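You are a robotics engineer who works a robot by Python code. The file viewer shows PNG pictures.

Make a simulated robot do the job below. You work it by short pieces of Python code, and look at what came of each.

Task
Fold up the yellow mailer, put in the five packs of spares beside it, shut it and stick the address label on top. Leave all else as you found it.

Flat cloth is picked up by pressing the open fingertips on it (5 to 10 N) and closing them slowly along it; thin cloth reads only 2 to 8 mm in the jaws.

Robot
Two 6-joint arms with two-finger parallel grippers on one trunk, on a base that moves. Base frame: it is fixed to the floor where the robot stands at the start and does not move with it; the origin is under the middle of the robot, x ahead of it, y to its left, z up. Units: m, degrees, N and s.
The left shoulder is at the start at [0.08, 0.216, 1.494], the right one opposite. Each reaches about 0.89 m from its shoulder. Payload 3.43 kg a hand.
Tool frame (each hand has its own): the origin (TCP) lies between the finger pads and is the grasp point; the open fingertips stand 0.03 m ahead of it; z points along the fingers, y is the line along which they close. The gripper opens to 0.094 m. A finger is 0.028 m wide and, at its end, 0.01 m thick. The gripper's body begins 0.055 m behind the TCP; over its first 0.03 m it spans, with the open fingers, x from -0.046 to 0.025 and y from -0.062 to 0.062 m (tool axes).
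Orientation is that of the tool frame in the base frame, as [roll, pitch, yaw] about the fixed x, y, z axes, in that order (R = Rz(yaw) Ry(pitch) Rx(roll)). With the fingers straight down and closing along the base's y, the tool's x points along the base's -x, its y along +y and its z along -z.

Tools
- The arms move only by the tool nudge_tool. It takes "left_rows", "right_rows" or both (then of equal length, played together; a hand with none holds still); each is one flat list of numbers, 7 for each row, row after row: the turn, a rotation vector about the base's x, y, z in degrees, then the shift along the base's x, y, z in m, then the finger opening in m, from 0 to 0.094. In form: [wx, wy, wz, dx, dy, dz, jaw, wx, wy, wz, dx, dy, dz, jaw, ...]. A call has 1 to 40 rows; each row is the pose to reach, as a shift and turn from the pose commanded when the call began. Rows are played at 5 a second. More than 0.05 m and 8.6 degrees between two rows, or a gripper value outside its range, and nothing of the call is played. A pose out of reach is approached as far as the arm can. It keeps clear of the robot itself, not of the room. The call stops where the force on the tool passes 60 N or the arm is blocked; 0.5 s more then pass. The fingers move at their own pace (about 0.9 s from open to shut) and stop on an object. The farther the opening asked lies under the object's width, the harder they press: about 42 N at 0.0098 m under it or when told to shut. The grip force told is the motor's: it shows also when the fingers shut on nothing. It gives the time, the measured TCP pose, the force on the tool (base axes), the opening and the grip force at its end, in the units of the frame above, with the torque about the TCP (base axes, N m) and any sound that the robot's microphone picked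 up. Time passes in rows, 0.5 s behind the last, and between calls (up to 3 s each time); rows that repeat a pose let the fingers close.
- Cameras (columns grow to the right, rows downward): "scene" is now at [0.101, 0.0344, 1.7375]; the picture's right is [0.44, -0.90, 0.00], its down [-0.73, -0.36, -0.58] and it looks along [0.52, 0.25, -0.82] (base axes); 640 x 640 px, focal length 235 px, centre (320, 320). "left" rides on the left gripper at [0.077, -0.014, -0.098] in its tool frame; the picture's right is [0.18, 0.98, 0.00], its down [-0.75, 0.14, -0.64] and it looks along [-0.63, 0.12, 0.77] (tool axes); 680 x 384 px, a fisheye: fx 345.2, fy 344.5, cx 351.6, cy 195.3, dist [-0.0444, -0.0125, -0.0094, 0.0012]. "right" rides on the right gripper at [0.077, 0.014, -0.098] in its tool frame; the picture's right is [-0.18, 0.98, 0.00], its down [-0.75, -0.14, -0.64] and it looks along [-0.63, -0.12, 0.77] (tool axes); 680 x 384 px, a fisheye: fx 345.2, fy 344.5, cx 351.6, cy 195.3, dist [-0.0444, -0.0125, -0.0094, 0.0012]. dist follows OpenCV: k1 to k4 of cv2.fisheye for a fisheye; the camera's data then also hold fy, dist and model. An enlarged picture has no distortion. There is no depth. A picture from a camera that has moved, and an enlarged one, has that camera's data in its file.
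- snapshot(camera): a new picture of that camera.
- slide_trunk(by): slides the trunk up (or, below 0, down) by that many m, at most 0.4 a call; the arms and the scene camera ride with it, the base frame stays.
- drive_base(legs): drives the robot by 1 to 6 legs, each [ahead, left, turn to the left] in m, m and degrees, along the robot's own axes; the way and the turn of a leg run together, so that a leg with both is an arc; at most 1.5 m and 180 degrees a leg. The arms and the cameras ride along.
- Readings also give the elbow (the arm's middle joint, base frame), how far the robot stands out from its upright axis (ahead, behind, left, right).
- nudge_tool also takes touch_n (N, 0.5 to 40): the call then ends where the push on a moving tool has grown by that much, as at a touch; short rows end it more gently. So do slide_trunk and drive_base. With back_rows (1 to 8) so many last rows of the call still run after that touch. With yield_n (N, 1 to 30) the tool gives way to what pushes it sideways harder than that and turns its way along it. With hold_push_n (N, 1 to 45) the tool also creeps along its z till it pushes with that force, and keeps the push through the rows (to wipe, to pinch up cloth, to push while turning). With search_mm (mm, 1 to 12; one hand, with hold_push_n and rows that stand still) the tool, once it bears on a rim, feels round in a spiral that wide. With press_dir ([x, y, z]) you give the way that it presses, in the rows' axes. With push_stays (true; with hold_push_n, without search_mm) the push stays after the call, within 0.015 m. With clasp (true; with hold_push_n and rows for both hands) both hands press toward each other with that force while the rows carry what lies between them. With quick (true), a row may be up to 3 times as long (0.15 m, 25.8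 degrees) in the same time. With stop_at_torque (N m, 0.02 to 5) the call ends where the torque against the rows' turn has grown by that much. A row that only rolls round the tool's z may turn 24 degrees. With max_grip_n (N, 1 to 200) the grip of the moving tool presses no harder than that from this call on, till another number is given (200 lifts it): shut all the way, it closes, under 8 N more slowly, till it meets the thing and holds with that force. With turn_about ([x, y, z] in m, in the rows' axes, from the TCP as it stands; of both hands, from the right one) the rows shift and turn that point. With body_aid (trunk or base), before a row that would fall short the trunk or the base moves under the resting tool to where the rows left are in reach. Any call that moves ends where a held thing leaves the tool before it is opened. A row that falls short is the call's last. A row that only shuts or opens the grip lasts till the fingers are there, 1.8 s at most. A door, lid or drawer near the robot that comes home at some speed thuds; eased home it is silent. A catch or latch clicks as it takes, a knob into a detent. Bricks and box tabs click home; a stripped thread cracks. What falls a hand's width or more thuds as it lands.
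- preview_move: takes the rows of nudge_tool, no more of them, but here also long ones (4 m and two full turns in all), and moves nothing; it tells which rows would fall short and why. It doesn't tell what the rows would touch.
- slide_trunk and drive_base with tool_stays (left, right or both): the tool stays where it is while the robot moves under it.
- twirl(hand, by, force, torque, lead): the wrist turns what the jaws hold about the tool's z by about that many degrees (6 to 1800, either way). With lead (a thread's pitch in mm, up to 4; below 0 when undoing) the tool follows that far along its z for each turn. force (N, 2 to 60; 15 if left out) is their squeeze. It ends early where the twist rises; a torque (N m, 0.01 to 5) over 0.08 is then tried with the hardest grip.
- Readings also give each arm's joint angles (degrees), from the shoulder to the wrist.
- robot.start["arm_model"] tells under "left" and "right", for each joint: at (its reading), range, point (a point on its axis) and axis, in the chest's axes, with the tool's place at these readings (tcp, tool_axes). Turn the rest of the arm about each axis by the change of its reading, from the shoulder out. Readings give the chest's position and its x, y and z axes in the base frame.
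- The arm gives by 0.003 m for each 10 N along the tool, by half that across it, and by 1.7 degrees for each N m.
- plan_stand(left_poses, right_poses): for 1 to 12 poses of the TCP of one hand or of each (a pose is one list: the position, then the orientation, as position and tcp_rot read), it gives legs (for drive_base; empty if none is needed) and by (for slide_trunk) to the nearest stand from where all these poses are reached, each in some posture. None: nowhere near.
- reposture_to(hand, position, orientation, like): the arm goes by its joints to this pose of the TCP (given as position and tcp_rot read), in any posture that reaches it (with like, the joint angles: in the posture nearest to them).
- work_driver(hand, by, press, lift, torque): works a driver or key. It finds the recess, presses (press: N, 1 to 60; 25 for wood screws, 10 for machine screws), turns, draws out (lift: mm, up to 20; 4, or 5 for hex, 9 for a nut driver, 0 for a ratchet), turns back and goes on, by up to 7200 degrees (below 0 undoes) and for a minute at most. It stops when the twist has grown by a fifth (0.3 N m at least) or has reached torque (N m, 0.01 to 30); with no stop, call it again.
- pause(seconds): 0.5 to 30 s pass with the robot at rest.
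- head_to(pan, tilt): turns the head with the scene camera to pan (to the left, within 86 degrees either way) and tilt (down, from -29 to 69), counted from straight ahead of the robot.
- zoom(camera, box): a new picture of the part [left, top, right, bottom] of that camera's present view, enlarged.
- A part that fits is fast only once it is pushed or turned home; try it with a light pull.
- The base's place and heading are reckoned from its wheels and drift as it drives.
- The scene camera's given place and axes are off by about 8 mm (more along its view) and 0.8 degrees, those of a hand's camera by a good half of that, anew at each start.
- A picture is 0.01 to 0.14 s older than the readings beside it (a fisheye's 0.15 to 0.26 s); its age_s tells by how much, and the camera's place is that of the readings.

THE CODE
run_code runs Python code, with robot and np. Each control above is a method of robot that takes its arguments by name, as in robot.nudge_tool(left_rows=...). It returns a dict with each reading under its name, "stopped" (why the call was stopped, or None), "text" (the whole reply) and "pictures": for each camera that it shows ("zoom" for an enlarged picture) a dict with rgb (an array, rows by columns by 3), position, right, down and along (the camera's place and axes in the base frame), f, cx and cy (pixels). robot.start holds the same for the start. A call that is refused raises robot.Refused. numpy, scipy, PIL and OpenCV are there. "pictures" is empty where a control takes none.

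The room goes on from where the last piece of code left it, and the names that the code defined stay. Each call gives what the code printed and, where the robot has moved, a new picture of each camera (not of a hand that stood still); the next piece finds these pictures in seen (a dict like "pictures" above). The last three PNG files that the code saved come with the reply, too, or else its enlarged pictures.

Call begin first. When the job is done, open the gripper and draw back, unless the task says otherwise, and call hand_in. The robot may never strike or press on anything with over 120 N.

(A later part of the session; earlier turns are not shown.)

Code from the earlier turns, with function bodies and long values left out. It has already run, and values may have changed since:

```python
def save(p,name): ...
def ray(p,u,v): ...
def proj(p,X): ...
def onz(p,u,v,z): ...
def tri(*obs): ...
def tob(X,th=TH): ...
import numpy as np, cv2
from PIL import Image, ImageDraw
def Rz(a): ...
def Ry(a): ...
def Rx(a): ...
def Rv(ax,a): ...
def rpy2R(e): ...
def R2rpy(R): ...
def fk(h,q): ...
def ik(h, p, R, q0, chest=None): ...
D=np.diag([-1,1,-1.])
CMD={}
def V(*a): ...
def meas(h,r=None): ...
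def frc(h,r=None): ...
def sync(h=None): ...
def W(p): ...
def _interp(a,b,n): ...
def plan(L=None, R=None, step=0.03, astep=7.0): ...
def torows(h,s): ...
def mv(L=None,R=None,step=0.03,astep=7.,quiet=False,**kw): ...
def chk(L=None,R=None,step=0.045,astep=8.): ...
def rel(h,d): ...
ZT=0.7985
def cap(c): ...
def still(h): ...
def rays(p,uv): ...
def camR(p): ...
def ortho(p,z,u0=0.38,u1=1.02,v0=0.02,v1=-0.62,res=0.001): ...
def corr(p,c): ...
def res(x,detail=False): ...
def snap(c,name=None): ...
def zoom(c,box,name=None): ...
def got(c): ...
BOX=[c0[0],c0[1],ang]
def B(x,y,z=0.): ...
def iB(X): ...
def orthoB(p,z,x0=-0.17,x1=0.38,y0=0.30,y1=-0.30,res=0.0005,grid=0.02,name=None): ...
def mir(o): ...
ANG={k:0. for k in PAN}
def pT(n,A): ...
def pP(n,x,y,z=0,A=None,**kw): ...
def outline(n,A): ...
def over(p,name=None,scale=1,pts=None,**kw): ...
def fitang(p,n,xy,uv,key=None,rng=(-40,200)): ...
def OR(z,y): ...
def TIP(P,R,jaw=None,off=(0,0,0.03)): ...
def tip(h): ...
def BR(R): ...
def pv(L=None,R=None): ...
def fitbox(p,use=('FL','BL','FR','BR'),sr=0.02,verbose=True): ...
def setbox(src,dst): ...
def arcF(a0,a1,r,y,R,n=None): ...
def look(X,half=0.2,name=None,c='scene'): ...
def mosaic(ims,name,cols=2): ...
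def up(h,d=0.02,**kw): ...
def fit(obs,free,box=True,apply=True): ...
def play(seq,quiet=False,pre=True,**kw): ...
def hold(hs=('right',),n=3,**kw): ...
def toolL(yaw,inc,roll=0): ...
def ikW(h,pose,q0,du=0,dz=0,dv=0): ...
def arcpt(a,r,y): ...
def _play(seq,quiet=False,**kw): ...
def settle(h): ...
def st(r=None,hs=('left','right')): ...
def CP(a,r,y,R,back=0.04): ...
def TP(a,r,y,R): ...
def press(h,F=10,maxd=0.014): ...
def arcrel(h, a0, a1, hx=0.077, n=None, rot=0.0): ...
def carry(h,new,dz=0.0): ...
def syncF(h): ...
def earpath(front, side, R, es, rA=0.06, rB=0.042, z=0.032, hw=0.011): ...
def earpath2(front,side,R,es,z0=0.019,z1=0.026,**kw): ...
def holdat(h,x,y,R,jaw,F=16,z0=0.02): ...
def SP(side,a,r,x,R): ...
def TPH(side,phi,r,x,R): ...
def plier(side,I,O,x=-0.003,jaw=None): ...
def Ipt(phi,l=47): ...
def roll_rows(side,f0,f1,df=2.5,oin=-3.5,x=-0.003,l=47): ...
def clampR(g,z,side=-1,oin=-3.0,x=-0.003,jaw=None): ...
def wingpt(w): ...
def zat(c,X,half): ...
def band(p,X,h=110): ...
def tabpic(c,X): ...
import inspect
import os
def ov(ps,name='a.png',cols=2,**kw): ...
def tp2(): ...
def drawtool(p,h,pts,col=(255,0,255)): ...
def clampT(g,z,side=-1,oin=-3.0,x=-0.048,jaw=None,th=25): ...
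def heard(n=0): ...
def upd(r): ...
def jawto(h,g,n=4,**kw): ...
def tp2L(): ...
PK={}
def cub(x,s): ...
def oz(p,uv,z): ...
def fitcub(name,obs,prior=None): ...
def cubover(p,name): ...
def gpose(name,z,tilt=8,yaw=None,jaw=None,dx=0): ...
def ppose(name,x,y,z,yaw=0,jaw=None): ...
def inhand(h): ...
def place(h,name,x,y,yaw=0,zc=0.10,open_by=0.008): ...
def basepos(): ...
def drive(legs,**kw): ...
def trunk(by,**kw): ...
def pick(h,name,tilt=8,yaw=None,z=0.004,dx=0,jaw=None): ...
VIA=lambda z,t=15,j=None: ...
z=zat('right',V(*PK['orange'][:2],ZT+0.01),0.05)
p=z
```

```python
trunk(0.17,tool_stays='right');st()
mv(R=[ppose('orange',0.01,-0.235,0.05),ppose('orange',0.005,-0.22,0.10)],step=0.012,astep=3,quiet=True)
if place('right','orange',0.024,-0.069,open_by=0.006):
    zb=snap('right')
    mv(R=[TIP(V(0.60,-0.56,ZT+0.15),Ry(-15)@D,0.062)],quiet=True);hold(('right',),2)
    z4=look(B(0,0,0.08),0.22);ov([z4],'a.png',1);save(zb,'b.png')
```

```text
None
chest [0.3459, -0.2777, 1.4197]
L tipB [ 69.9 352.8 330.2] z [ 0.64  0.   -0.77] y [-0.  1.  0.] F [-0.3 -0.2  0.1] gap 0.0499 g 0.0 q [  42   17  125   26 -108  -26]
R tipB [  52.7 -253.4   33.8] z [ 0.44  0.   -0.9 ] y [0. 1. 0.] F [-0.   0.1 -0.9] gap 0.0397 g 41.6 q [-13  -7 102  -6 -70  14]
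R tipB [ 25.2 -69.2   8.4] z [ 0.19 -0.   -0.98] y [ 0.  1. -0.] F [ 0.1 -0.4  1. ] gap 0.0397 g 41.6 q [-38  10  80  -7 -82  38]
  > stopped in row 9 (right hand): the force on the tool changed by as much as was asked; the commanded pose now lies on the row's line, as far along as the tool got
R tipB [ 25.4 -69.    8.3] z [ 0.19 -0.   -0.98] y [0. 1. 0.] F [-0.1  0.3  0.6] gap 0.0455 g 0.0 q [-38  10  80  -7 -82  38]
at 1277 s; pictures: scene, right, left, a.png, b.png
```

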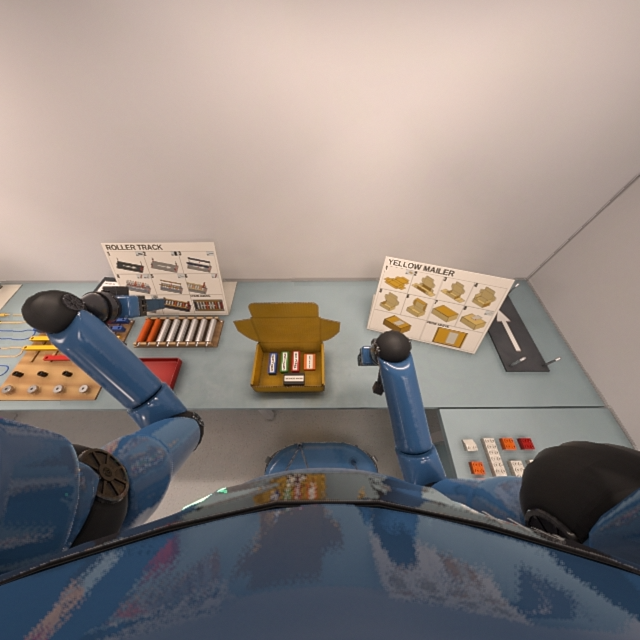

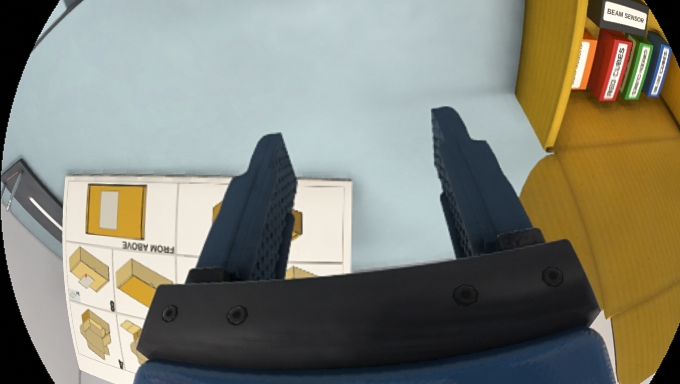

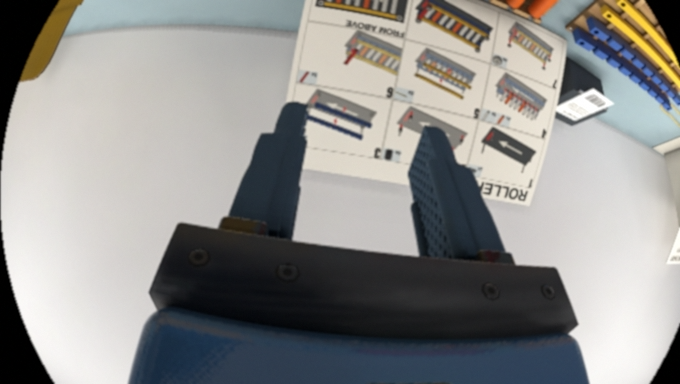

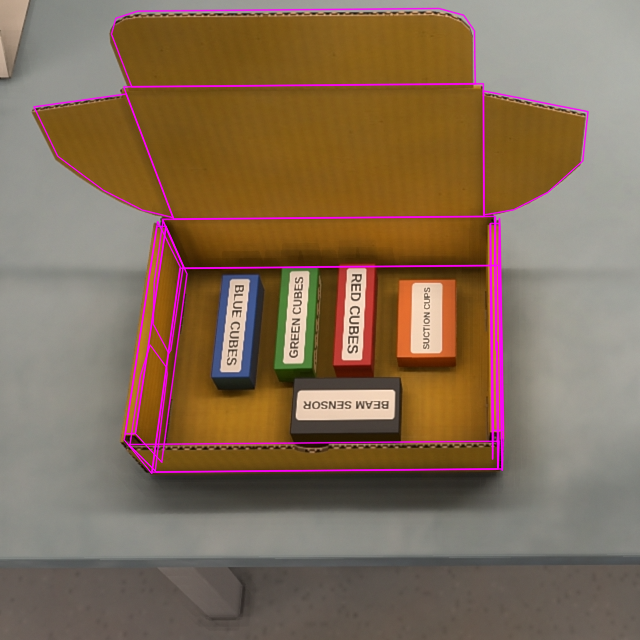

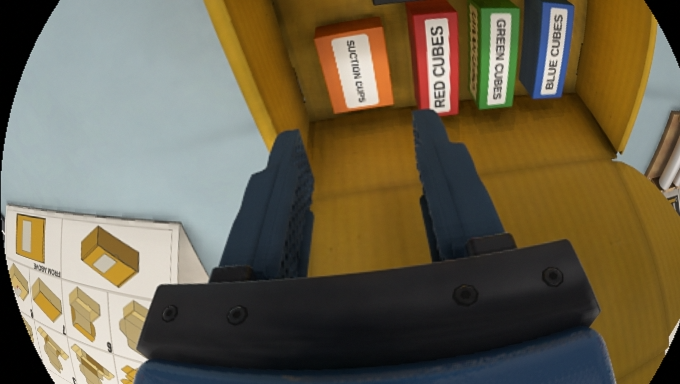

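```python
mv(R=TIP(V(0.62,-0.60,ZT+0.17),Ry(-20)@D,0.05),quiet=True)
drive([[-0.075,0.107,0]]);trunk(0.07);st()
z4=look(B(0.02,0,0.12),0.24);ov([z4],'a.png',1)
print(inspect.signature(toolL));print(toolL(-90,30,0).round(2));print(toolL(0,30,0).round(2))
```

```text
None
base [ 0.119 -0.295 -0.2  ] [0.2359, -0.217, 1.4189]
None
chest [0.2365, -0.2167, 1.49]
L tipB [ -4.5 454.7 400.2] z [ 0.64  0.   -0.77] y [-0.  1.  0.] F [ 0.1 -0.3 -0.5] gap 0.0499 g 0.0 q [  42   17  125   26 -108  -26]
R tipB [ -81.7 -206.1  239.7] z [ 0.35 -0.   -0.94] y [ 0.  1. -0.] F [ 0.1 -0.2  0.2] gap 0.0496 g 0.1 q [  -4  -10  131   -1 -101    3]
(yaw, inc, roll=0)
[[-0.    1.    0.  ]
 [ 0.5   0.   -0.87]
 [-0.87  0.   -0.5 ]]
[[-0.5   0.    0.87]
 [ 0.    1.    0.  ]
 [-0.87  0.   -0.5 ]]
at 1282 s; pictures: scene, right, left, a.png
```

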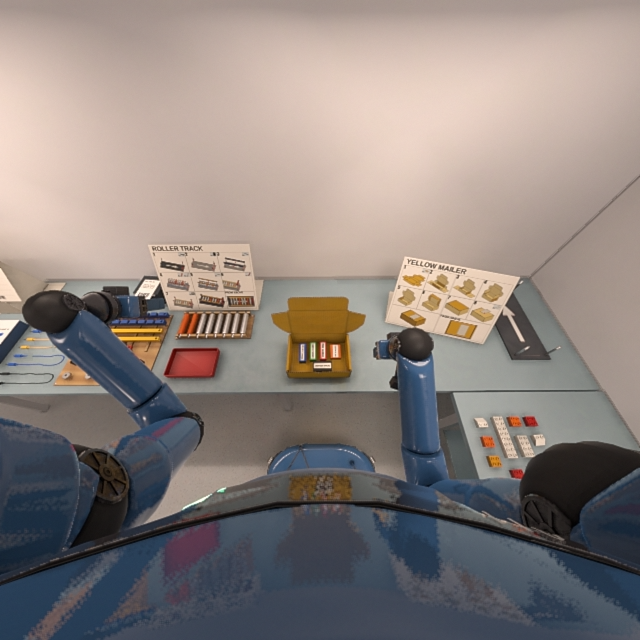

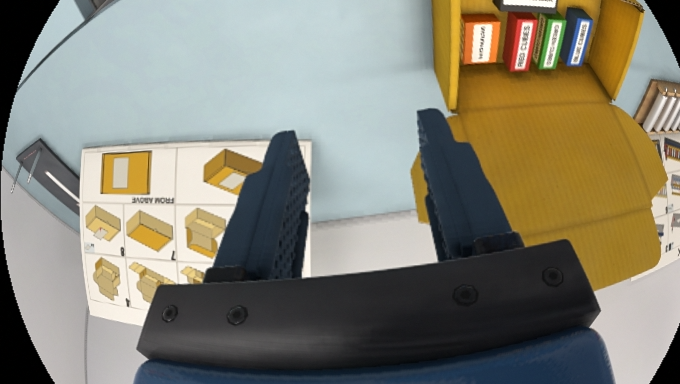

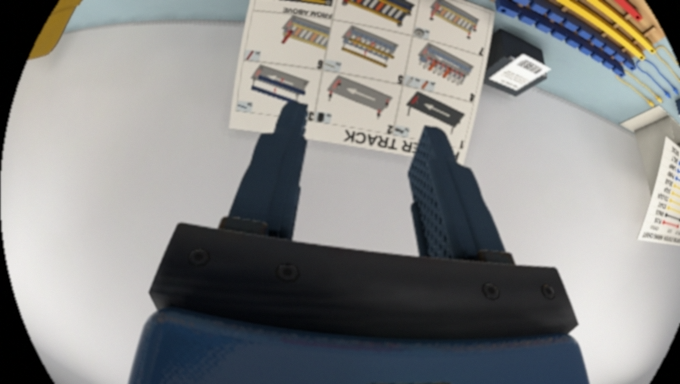

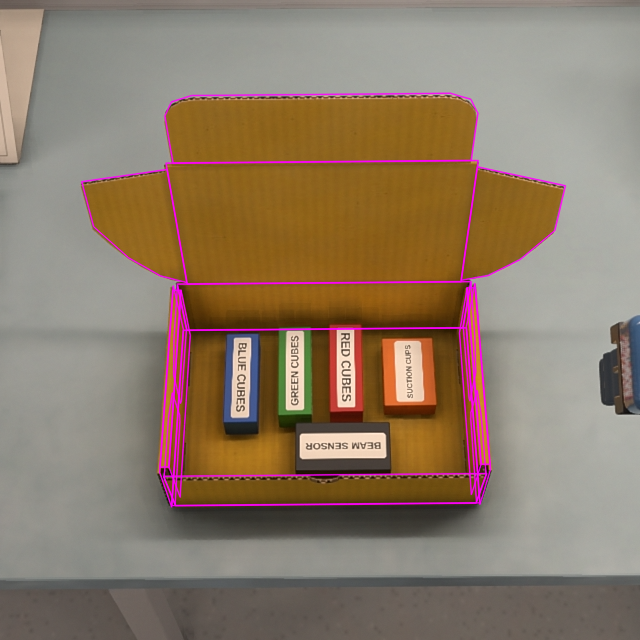

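```python
def lidframe():
    o=pP('lid',152,0);e1=pP('lid',252,0)-o;e1/=np.linalg.norm(e1);e2=pP('lid',152,100)-o;e2/=np.linalg.norm(e2);f=np.cross(e1,e2)
    return o,e1,e2,f
o,e1,e2,f=lidframe();print(iB(o).round(4),e1.round(3),e2.round(3),f.round(3))
def support(R,n,hx=0.0105,hy=0.008):
    return R[:,0]*hx*np.tanh(-6*n@R[:,0])+R[:,1]*hy*np.tanh(-6*n@R[:,1])
def wingR(s,inc=55,yaw=0): return BR(Rz(s*yaw)@Rx(-s*inc)@D)
def wingtip(s,psi,r=0.052,gap=0.003,R=None,xl=250):
    o,e1,e2,f=lidframe();R=wingR(s) if R is None else R;a=np.radians(psi)
    h=pP('lid',xl,s*110);d=np.cos(a)*s*e2+np.sin(a)*f;n=np.sin(a)*s*e2-np.cos(a)*f
    return TIP(h+r*d+gap*n-support(R,n),R,0.0)
def holder(s,depth,jaw,y=0.0):
    o,e1,e2,f=lidframe()
    z=-e1;x=-s*e2;R=np.c_[x,np.cross(z,x),z]
    return TIP(o+e1*(0.22-depth)+e2*y,R,jaw)
hold(('left','right'),1)
wR_=[TIP(B(-0.03,-0.12,0.33),BR(Ry(-30)@Rz(45)@D),0.03),holder(1,-0.025,0.03),holder(1,0.08,0.03)]
chk(R=wR_)
wL_=[TIP(B(0.04,0.30,0.25),BR(Rx(-35)@Ry(-20)@D),0.0),wingtip(1,-8,r=0.09,gap=0.02)]+[wingtip(1,a) for a in range(0,141,10)]
chk(L=wL_)
```

```text
[0.08   0.     0.0769] [ 0.09  -0.     0.996] [0.004 1.    0.   ] [-0.996  0.004  0.09 ]
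right 17 bad [(8, 0.004), (9, 0.011), (10, 0.015), (11, 0.018), (12, 0.017), (13, 0.01)] qend [ -22.   41.   57.    2. -103.  -67.] min [ -22.   -8.   57.  -10. -115.  -67.] max [  -7.   46.  134.    2. -102.   -2.] maxstep 14.0
left 25 bad [(9, 0.012), (10, 0.007), (11, 0.011), (12, 0.016), (13, 0.022), (14, 0.027)] qend [  8.  50.   2.  57. -85. -36.] min [   8.   15.    2.   28. -108.  -38.] max [ 40.  54. 122.  57. -84. -10.] maxstep 35.0
at 1282 s; pictures: scene
```

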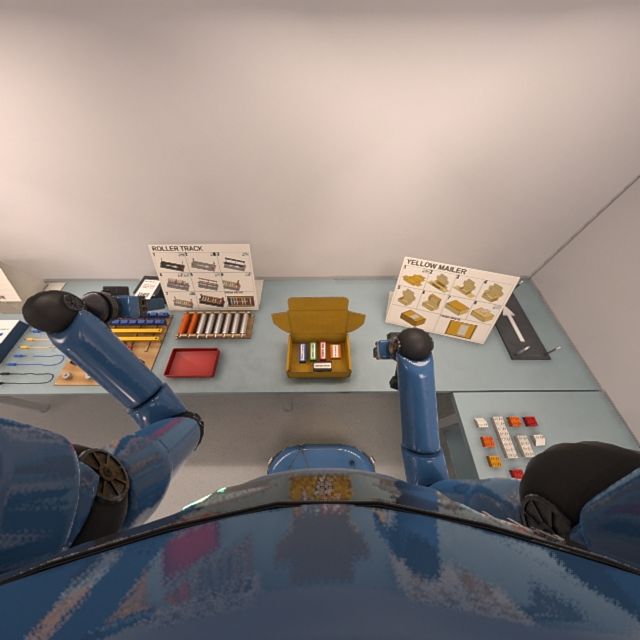

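```python
b0=list(BOX)
for du,inc in ((0.04,55),(0.04,45),(0.06,50)):
    BOX[0]=b0[0]-du;print('du',du,'inc',inc)
    wR_=[TIP(B(0.03,-0.2,0.24),BR(Ry(-20)@Rz(45)@D),0.03),holder(1,0.06,0.03,y=-0.15),holder(1,0.06,0.03,y=0.0),holder(1,0.08,0.03)]
    chk(R=wR_)
    wL_=[TIP(B(0.04,0.30,0.25),BR(Rx(-35)@Ry(-20)@D),0.0),wingtip(1,-8,r=0.09,gap=0.015,R=wingR(1,inc))]+[wingtip(1,a,R=wingR(1,inc)) for a in range(0,141,10)]
    chk(L=wL_)
BOX[:]=b0
```

```text
du 0.04 inc 55
right 18 bad [(11, 0.003), (12, 0.008), (13, 0.005)] qend [ -24.   33.   70.    2. -109.  -65.] min [ -24.   -8.   70.   -1. -115.  -81.] max [  -4.   34.  129.    2. -101.   -4.] maxstep 7.0
left 25 bad [] qend [  8.  13.  77.  55. -96.  -5.] min [   8.   10.   39.   29. -110.  -23.] max [ 41.  37. 123.  55. -96.  -5.] maxstep 25.0
du 0.04 inc 45
right 18 bad [(11, 0.003), (12, 0.008), (13, 0.005)] qend [ -24.   33.   70.    2. -109.  -65.] min [ -24.   -8.   70.   -1. -115.  -81.] max [  -4.   34.  129.    2. -101.   -4.] maxstep 7.0
left 25 bad [] qend [  5.  12.  84.  45. -97.   1.] min [   5.   10.   53.   29. -110.  -23.] max [ 41.  32. 123.  45. -97.   1.] maxstep 17.0
du 0.06 inc 50
right 18 bad [(10, 0.003), (11, 0.009), (12, 0.015), (13, 0.012), (14, 0.008), (15, 0.003)] qend [ -25.   30.   76.    2. -111.  -64.] min [ -25.   -9.   76.   -1. -115.  -81.] max [  -4.   31.  130.    2. -101.   -4.] maxstep 7.0
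left 25 bad [] qend [  7.   9.  85.  50. -98.  -2.] min [   7.    7.   55.   29. -110.  -23.] max [ 41.  29. 123.  50. -98.  -2.] maxstep 17.0
at 1282 s; pictures: none, as the robot has not moved
```

```python
drive([[0.03,0,0]]);trunk(0.014)
def holderT(s,depth,jaw,y,tx=0,ty=0):
    p,R,j=holder(s,depth,jaw,y);t=p+0.03*R[:,2];R=BR(Ry(-ty)@Rx(s*tx))@Rz(-BOX[2])@R
    return TIP(t,R,jaw)
wR_=[TIP(B(0.02,-0.22,0.26),BR(Ry(-20)@Rz(45)@D),0.045),holderT(1,0.05,0.045,-0.17,tx=15,ty=5)]
chk(R=wR_+[holderT(1,0.05,0.045,-0.05,tx=10,ty=4),holderT(1,0.06,0.045,0.0,ty=2),holder(1,0.08,0.03)])
mv(R=wR_,L=[TIP(B(0.02,0.34,0.32),BR(Rx(-20)@Ry(-30)@D),0.0),TIP(B(0.04,0.30,0.25),BR(Rx(-35)@Ry(-20)@D),0.0)],quiet=True);hold(('left','right'),2);st()
z4=look(B(0.02,0,0.14),0.24);zr=zat('right',pP('lid',290,-110),0.10);zl=zat('left',pP('lid',250,110),0.12);ov([z4,zr,zl],'a.png',2)
```

```text
None
base [ 0.149 -0.296 -0.2  ] [0.2614, -0.2043, 1.4903]
None
chest [0.2617, -0.2049, 1.5011]
right 19 bad [] qend [ -24.   35.   65.    2. -105.  -66.] min [ -24.   -7.   65.   -1. -111.  -86.] max [   1.   35.  129.   16. -102.   -5.] maxstep 8.0
L tipB [ 38.7 298.  250.1] z [ 0.35 -0.54 -0.77] y [ 0.    0.82 -0.58] F [ 0.5 -0.2  0.6] gap 0.0 g 32.1 q [  31   11  100   42 -105  -12]
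R tipB [  94.  -170.5  245.4] z [-0.01  0.26 -0.97] y [-1.   -0.02  0.  ] F [ 0.5  0.3 -0.2] gap 0.0446 g 0.0 q [   1   25   87   16 -112  -86]
at 1291 s; pictures: scene, right, left, a.png
```

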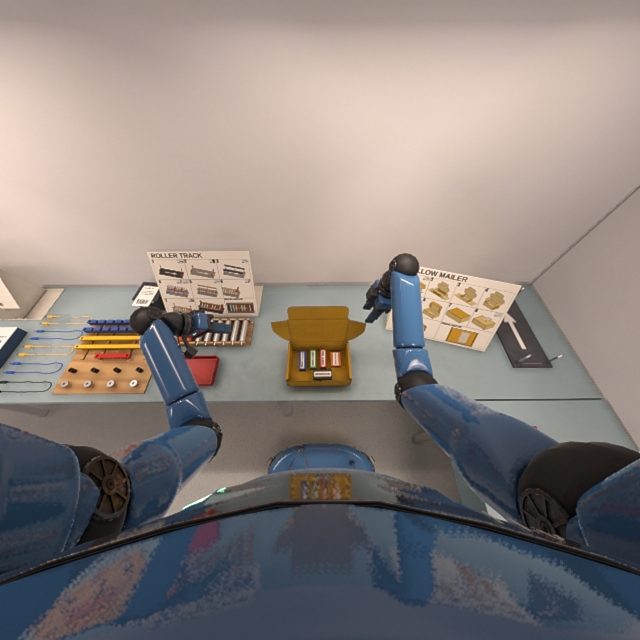

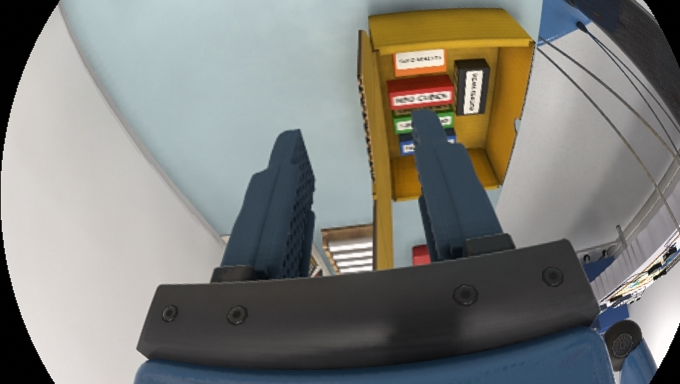

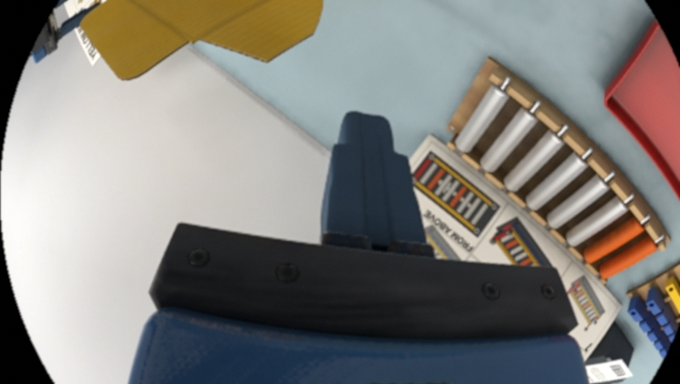

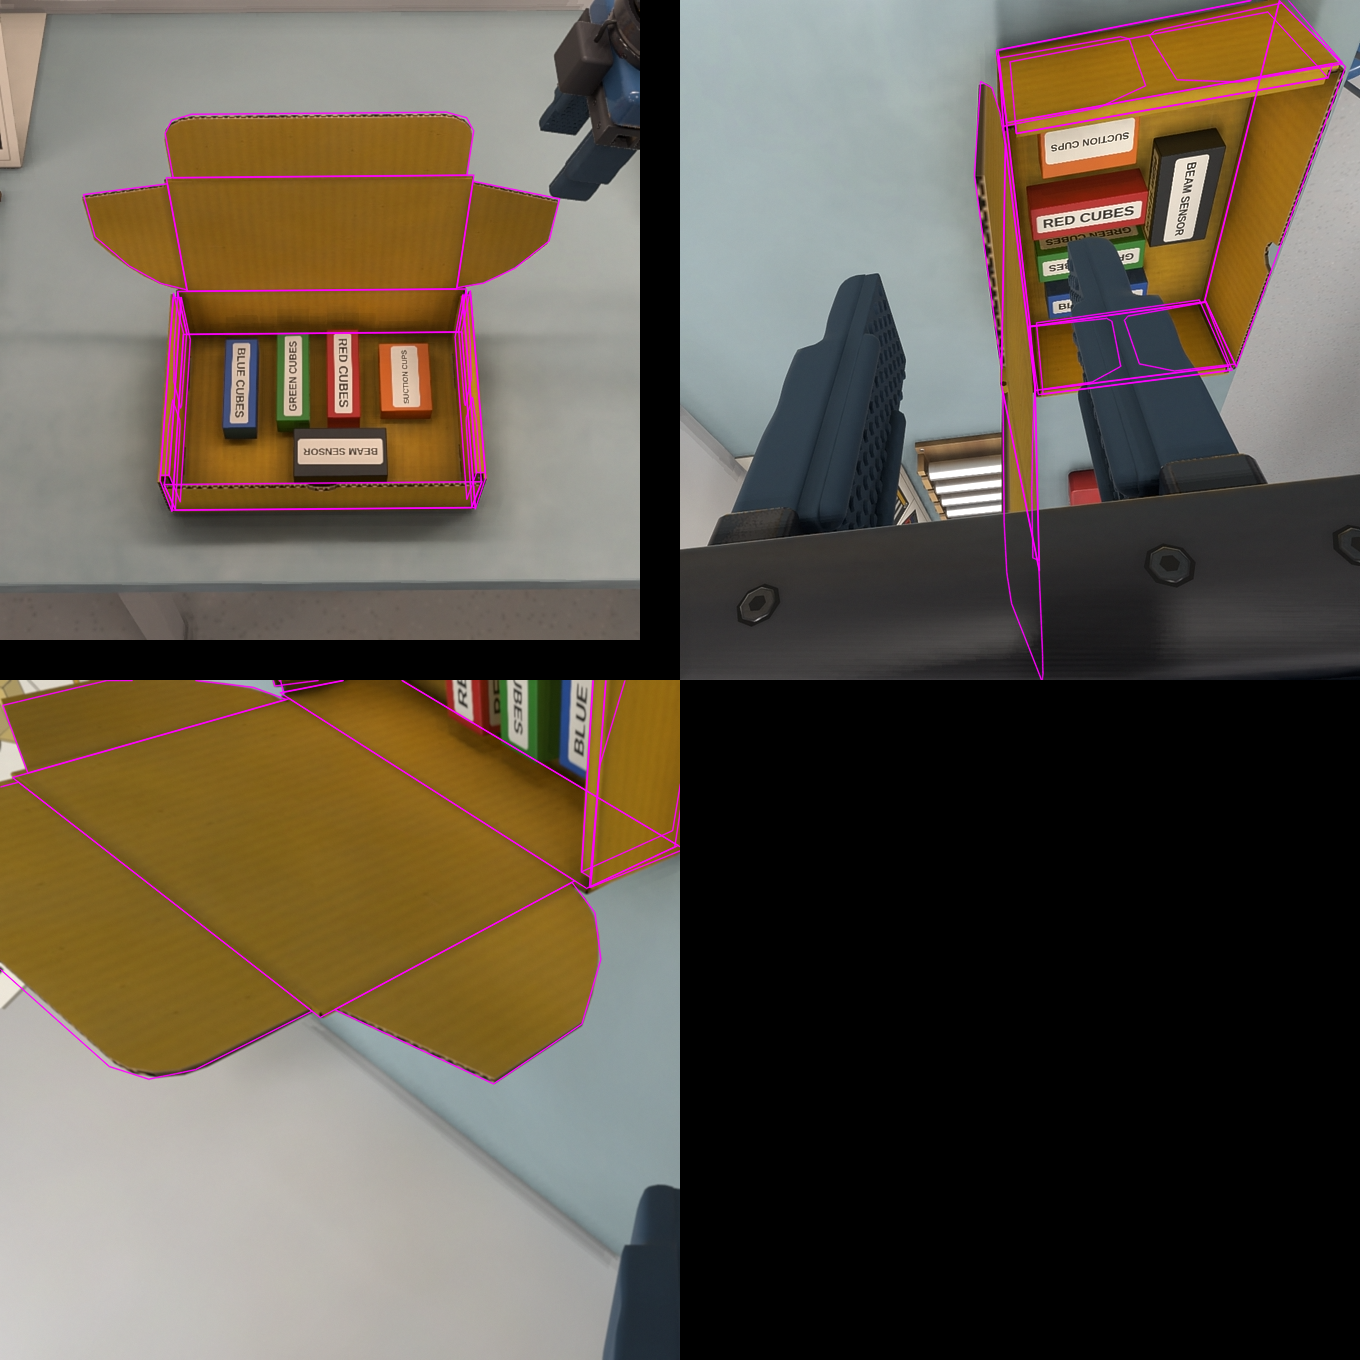

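```python
r=mv(R=[holderT(1,0.05,0.045,-0.05,tx=10,ty=4),holderT(1,0.06,0.035,0.0,ty=2),holder(1,0.07,0.025)],step=0.012,astep=2,quiet=True);st(hs=('right',))
r=mv(R=holder(1,0.087,0.025),step=0.002,touch_n=4,quiet=True);print(r['stopped']);hold(('right',),2)
o,e1,e2,f=lidframe();dep=0.22-(tip('right')-o)@e1;print('depth',dep,'off',(tip('right')-o)@f)
mv(R=holder(1,min(dep,0.087)-0.0015,0.025),quiet=True);hold(('right',),2)
jawto('right',0.012,n=3);jawto('right',0.0,n=5);st(hs=('right',))
z4=look(B(0.02,0,0.14),0.24);zl=zat('left',pP('lid',270,60),0.14);ov([z4,zl],'a.png',2)
```

```text
R tipB [ 93.    1.1 224.1] z [-0.09  0.   -1.  ] y [-1.    0.    0.09] F [ 0.3  0.1 -0.4] gap 0.0248 g 0.1 q [ -24   35   67    2 -107  -66]
None
depth 0.08541914316340332 off 0.00034472407152571626
R tipB [ 91.7   0.  212.2] z [-0.09  0.   -1.  ] y [-1.   -0.    0.09] F [ 0.3 -0.3  0.5] gap 0.0063 g 42.0 q [ -24   35   65    2 -105  -66]
at 1302 s; pictures: scene, right, a.png
```

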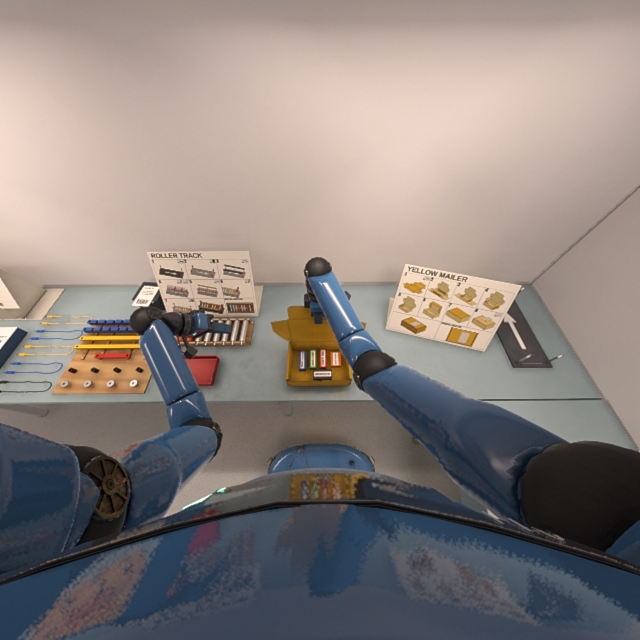

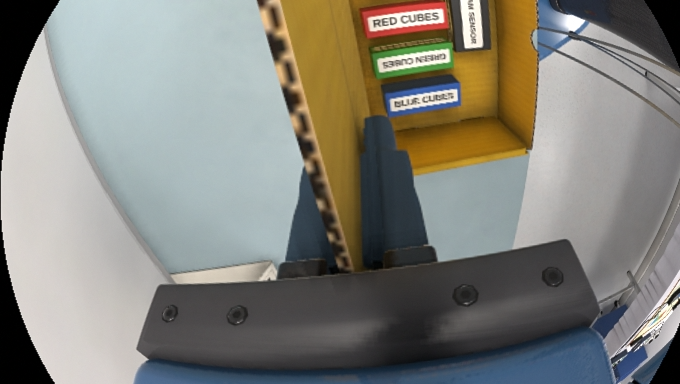

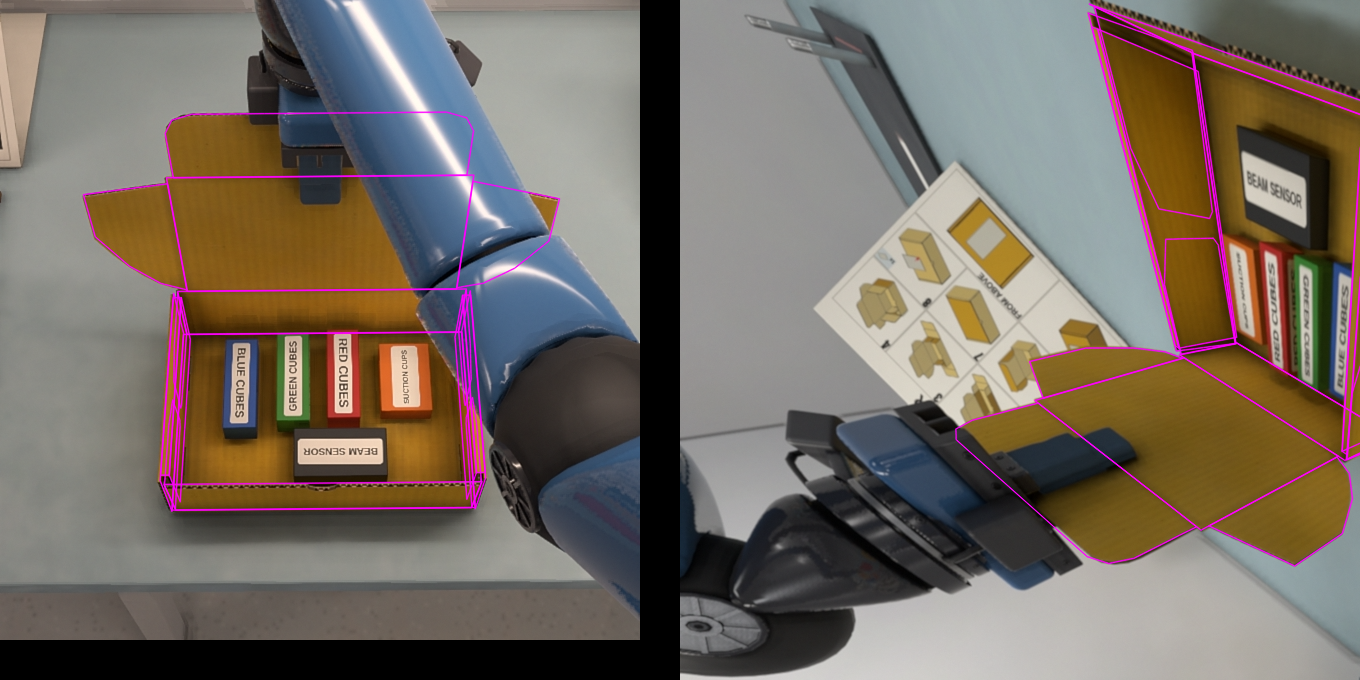

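```python
RWL=wingR(1,50)
pre_=[wingtip(1,-8,r=0.10,gap=0.015,R=RWL),wingtip(1,-8,r=0.052,gap=0.010,R=RWL)]
p0=pre_[0];w0=(p0[0]+V(-0.03,0.04,0.04),RWL,0.0)
chk(L=[w0]+pre_+[wingtip(1,a,R=RWL) for a in range(0,141,10)])
mv(L=[w0]+pre_,step=0.015,astep=4,quiet=True);hold(('left',),2);st()
for a0 in (0,30):
    r=mv(L=[wingtip(1,a,R=RWL) for a in range(a0,a0+31,5)],step=0.006,quiet=True);hold(('left',),2);st()
z4=look(B(0.02,0.05,0.14),0.2);zl=zat('left',pP('lid',240,110),0.09);ov([z4,zl],'a.png',2,wL=60)
```

```text
left 23 bad [] qend [  6.  14.  75.  50. -95.  -4.] min [   6.   13.   34.   43. -107.  -24.] max [ 29.  40.  91.  50. -93.  -4.] maxstep 15.0
L tipB [116.  158.8 173.7] z [-0.   -0.77 -0.64] y [ 0.    0.64 -0.77] F [ 0.5 -0.3 -0.2] gap 0.0 g 32.2 q [ 14  32  49  48 -94 -17]
R tipB [ 91.8  -0.  212.3] z [-0.09  0.   -1.  ] y [-1.   -0.    0.09] F [ 1.2 -0.  -0.1] gap 0.0063 g 42.5 q [ -24   35   65    2 -104  -66]
L tipB [ 77.4 160.7 170.6] z [ 0.   -0.77 -0.64] y [ 0.    0.64 -0.77] F [1.  1.1 0.8] gap 0.0 g 32.2 q [ 16  24  61  48 -98 -14]
R tipB [ 91.5  -0.1 212.2] z [-0.09  0.   -1.  ] y [-1.   -0.    0.09] F [-1.3 -0.4  0.3] gap 0.0063 g 42.0 q [ -24   35   65    2 -104  -66]
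L tipB [ 56.9 142.8 173.1] z [ 0.   -0.77 -0.64] y [ 0.    0.64 -0.77] F [ 1.7  0.8 -0.1] gap 0.0 g 32.5 q [ 14  19  69  49 -99 -11]
R tipB [ 91.5  -0.3 212.2] z [-0.09 -0.   -1.  ] y [-1.   -0.01  0.09] F [-1.5 -0.6  0.3] gap 0.0063 g 41.8 q [ -24   35   65    2 -104  -67]
at 1312 s; pictures: scene, left, a.png
```

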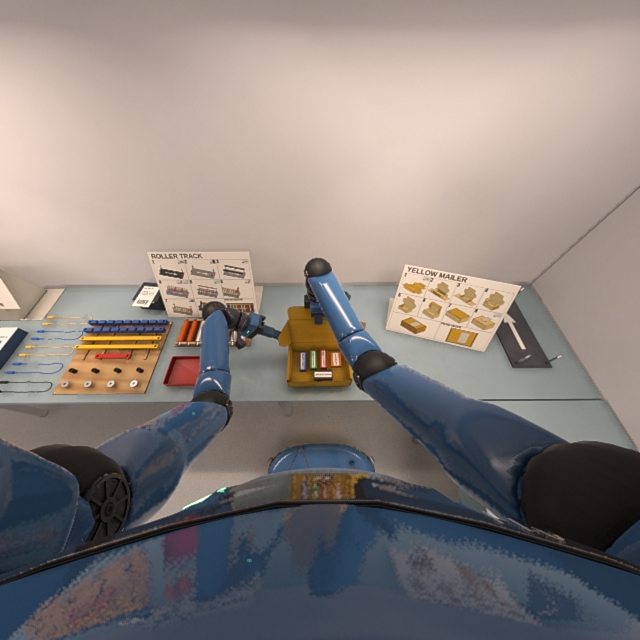

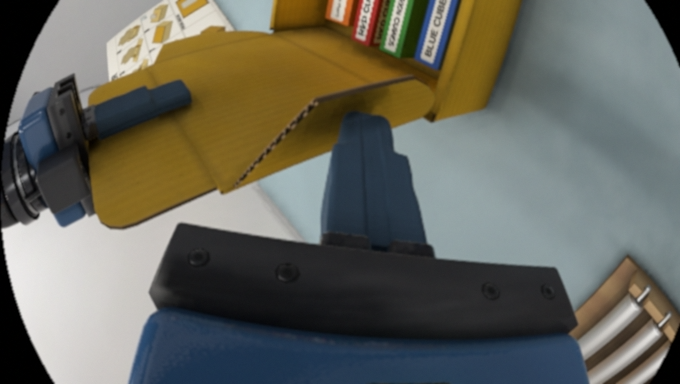

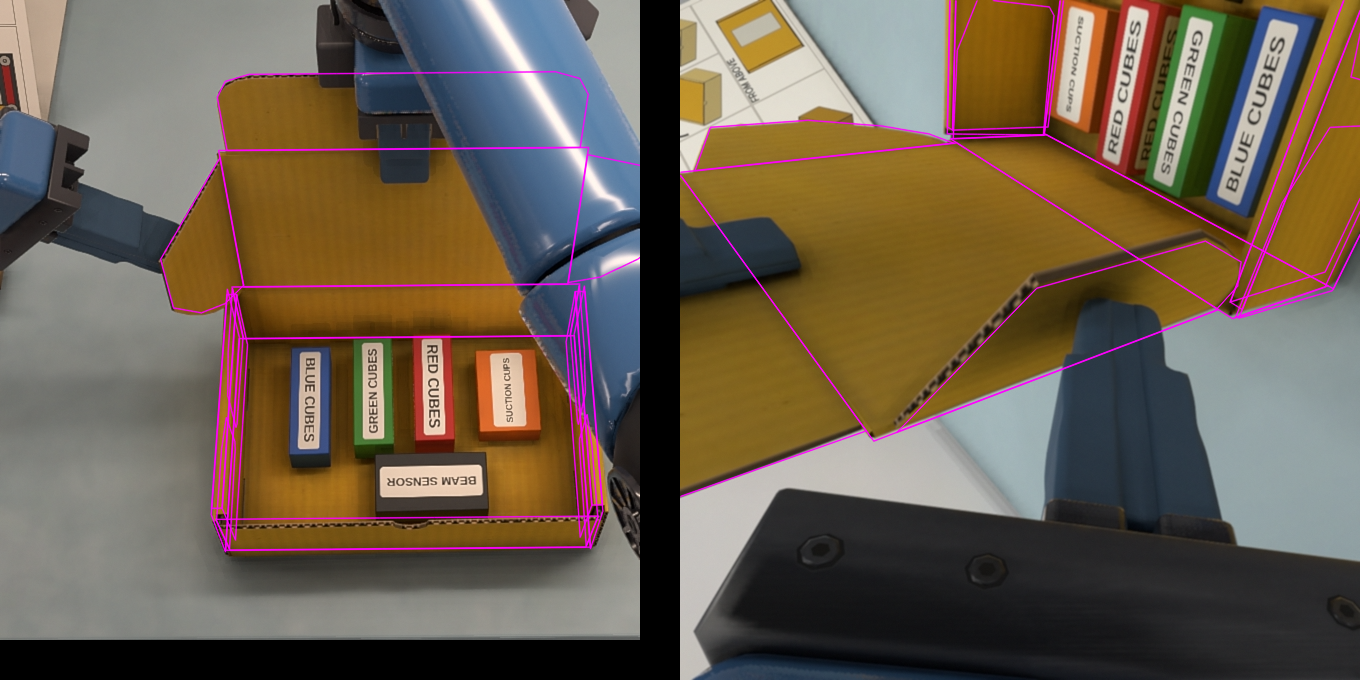

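```python
for a0,a1 in ((65,100),(105,130)):
    r=mv(L=[wingtip(1,a,R=RWL) for a in range(a0,a1+1,5)],step=0.006,quiet=True);hold(('left',),2);st()
hold(('left',),10)
z1=look(B(0.03,0.07,0.15),0.13)
mv(L=[wingtip(1,a,R=RWL) for a in range(120,64,-10)],step=0.008,quiet=True);hold(('left',),8)
z2=look(B(0.03,0.07,0.15),0.13)
over(z1,'o1.png',wL=130);over(z2,'o2.png',wL=90)
mosaic([np.array(Image.open(f'o{i}.png').convert('RGB')) for i in (1,2)],'a.png',2);os.remove('o1.png');os.remove('o2.png')
```

```text
L tipB [ 29.5 110.2 174.7] z [-0.   -0.77 -0.64] y [ 0.    0.64 -0.77] F [2.  2.3 0.7] gap 0.0 g 31.8 q [ 11  13  78  50 -98  -6]
R tipB [ 91.5  -0.6 212.2] z [-0.09 -0.   -1.  ] y [-1.   -0.01  0.09] F [-1.5 -2.7  0.1] gap 0.0063 g 41.7 q [ -24   35   65    2 -104  -67]
L tipB [ 36.4  84.1 172.9] z [-0.   -0.77 -0.64] y [ 0.    0.64 -0.77] F [1.5 2.8 0.1] gap 0.0 g 32.3 q [  7  13  77  50 -95  -5]
R tipB [ 92.4  -0.8 211. ] z [-0.09 -0.   -1.  ] y [-1.   -0.    0.09] F [-0.4 -2.8 -0.6] gap 0.0063 g 42.3 q [ -24   35   65    2 -104  -66]
at 1323 s; pictures: scene, left, a.png
```

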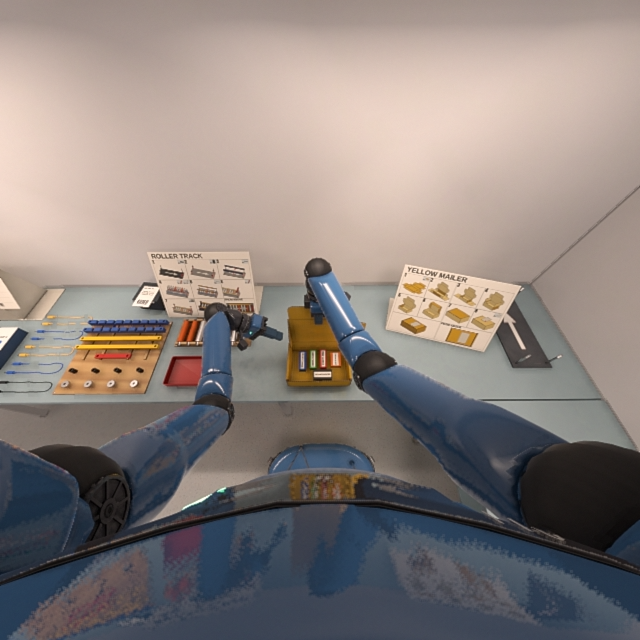

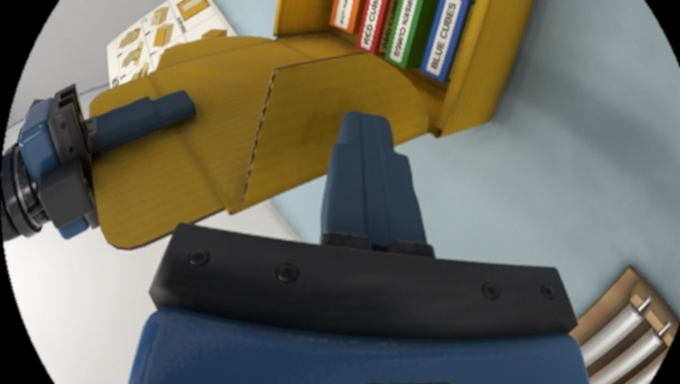

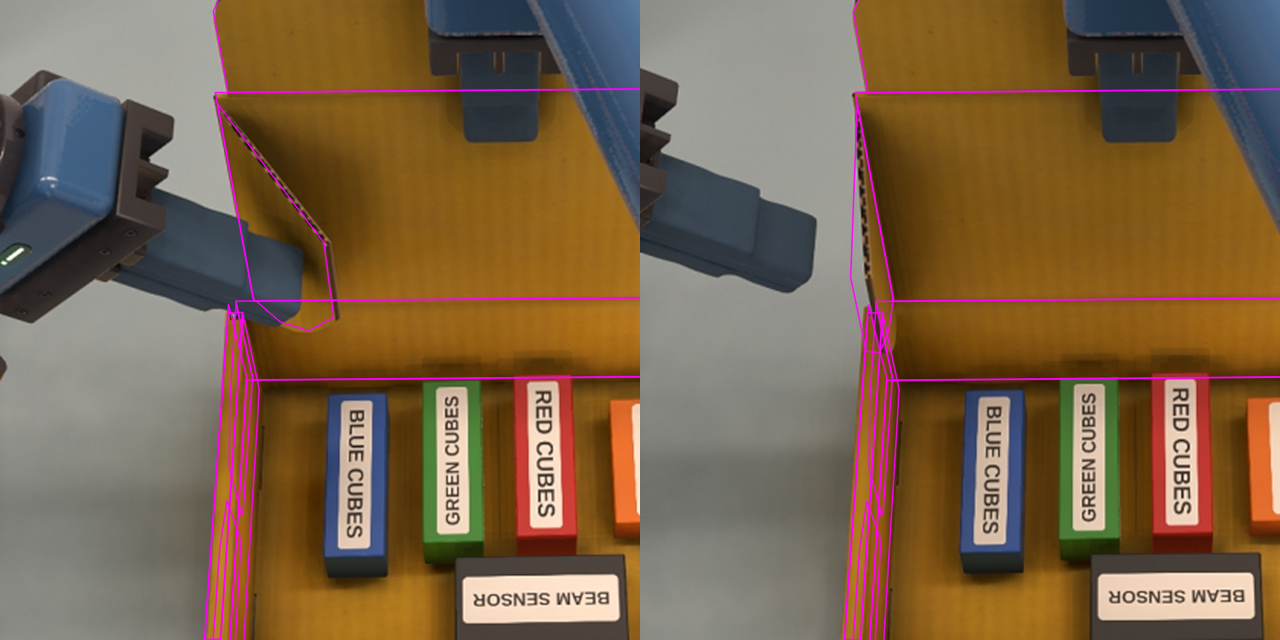

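```python
ANG['wL']=95.5
mv(L=[(CMD['left'][0]+V(-0.02,0.08,0.05),RWL,0.0)],quiet=True)
jawto('right',0.035,n=4)
mv(R=[holderT(1,0.06,0.035,0.0,ty=2),holderT(1,0.05,0.045,-0.05,tx=10,ty=4),holderT(1,0.05,0.045,-0.17,tx=15,ty=5)],step=0.015,astep=3,quiet=True)
RWR=wingR(-1,50)
wR_=[TIP(B(0.02,-0.22,0.26),BR(Ry(-20)@Rz(45)@D),0.0),TIP(B(0.04,-0.24,0.24),BR(Rx(35)@Ry(-15)@D),0.0)]
wL_=[TIP(B(0.02,0.22,0.26),BR(Ry(-20)@Rz(-45)@D),0.045),holderT(-1,0.05,0.045,0.17,tx=15,ty=5)]
chk(R=wR_,L=wL_)
mv(R=wR_,L=wL_,quiet=True);hold(('left','right'),2);st()
z4=look(B(0.02,0,0.14),0.24);zl=zat('left',pP('lid',290,110),0.10);zr=zat('right',pP('lid',250,-110),0.12);ov([z4,zl,zr],'a.png',2)
```

```text
left 19 bad [] qend [   3.   25.   87.   16. -112.  -88.] min [   2.    2.   84.    1. -114.  -88.] max [  22.   25.  120.   45. -102.  -13.] maxstep 5.0
right 19 bad [] qend [  21.    9.  101.   39. -104.   -5.] min [  -1.    2.   92.   -0. -111.  -82.] max [  21.   22.  120.   39. -102.   -5.] maxstep 5.0
L tipB [ 94.4 169.9 248.3] z [-0.01 -0.26 -0.97] y [ 1.   -0.03  0.  ] F [0.3 0.3 0.4] gap 0.045 g 0.1 q [   3   25   87   16 -112  -88]
R tipB [  39.4 -239.9  237.6] z [ 0.26  0.55 -0.79] y [0.   0.82 0.57] F [0.5 0.1 0.2] gap 0.0 g 33.1 q [  21    9  101   39 -103   -5]
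at 1335 s; pictures: scene, right, left, a.png
```

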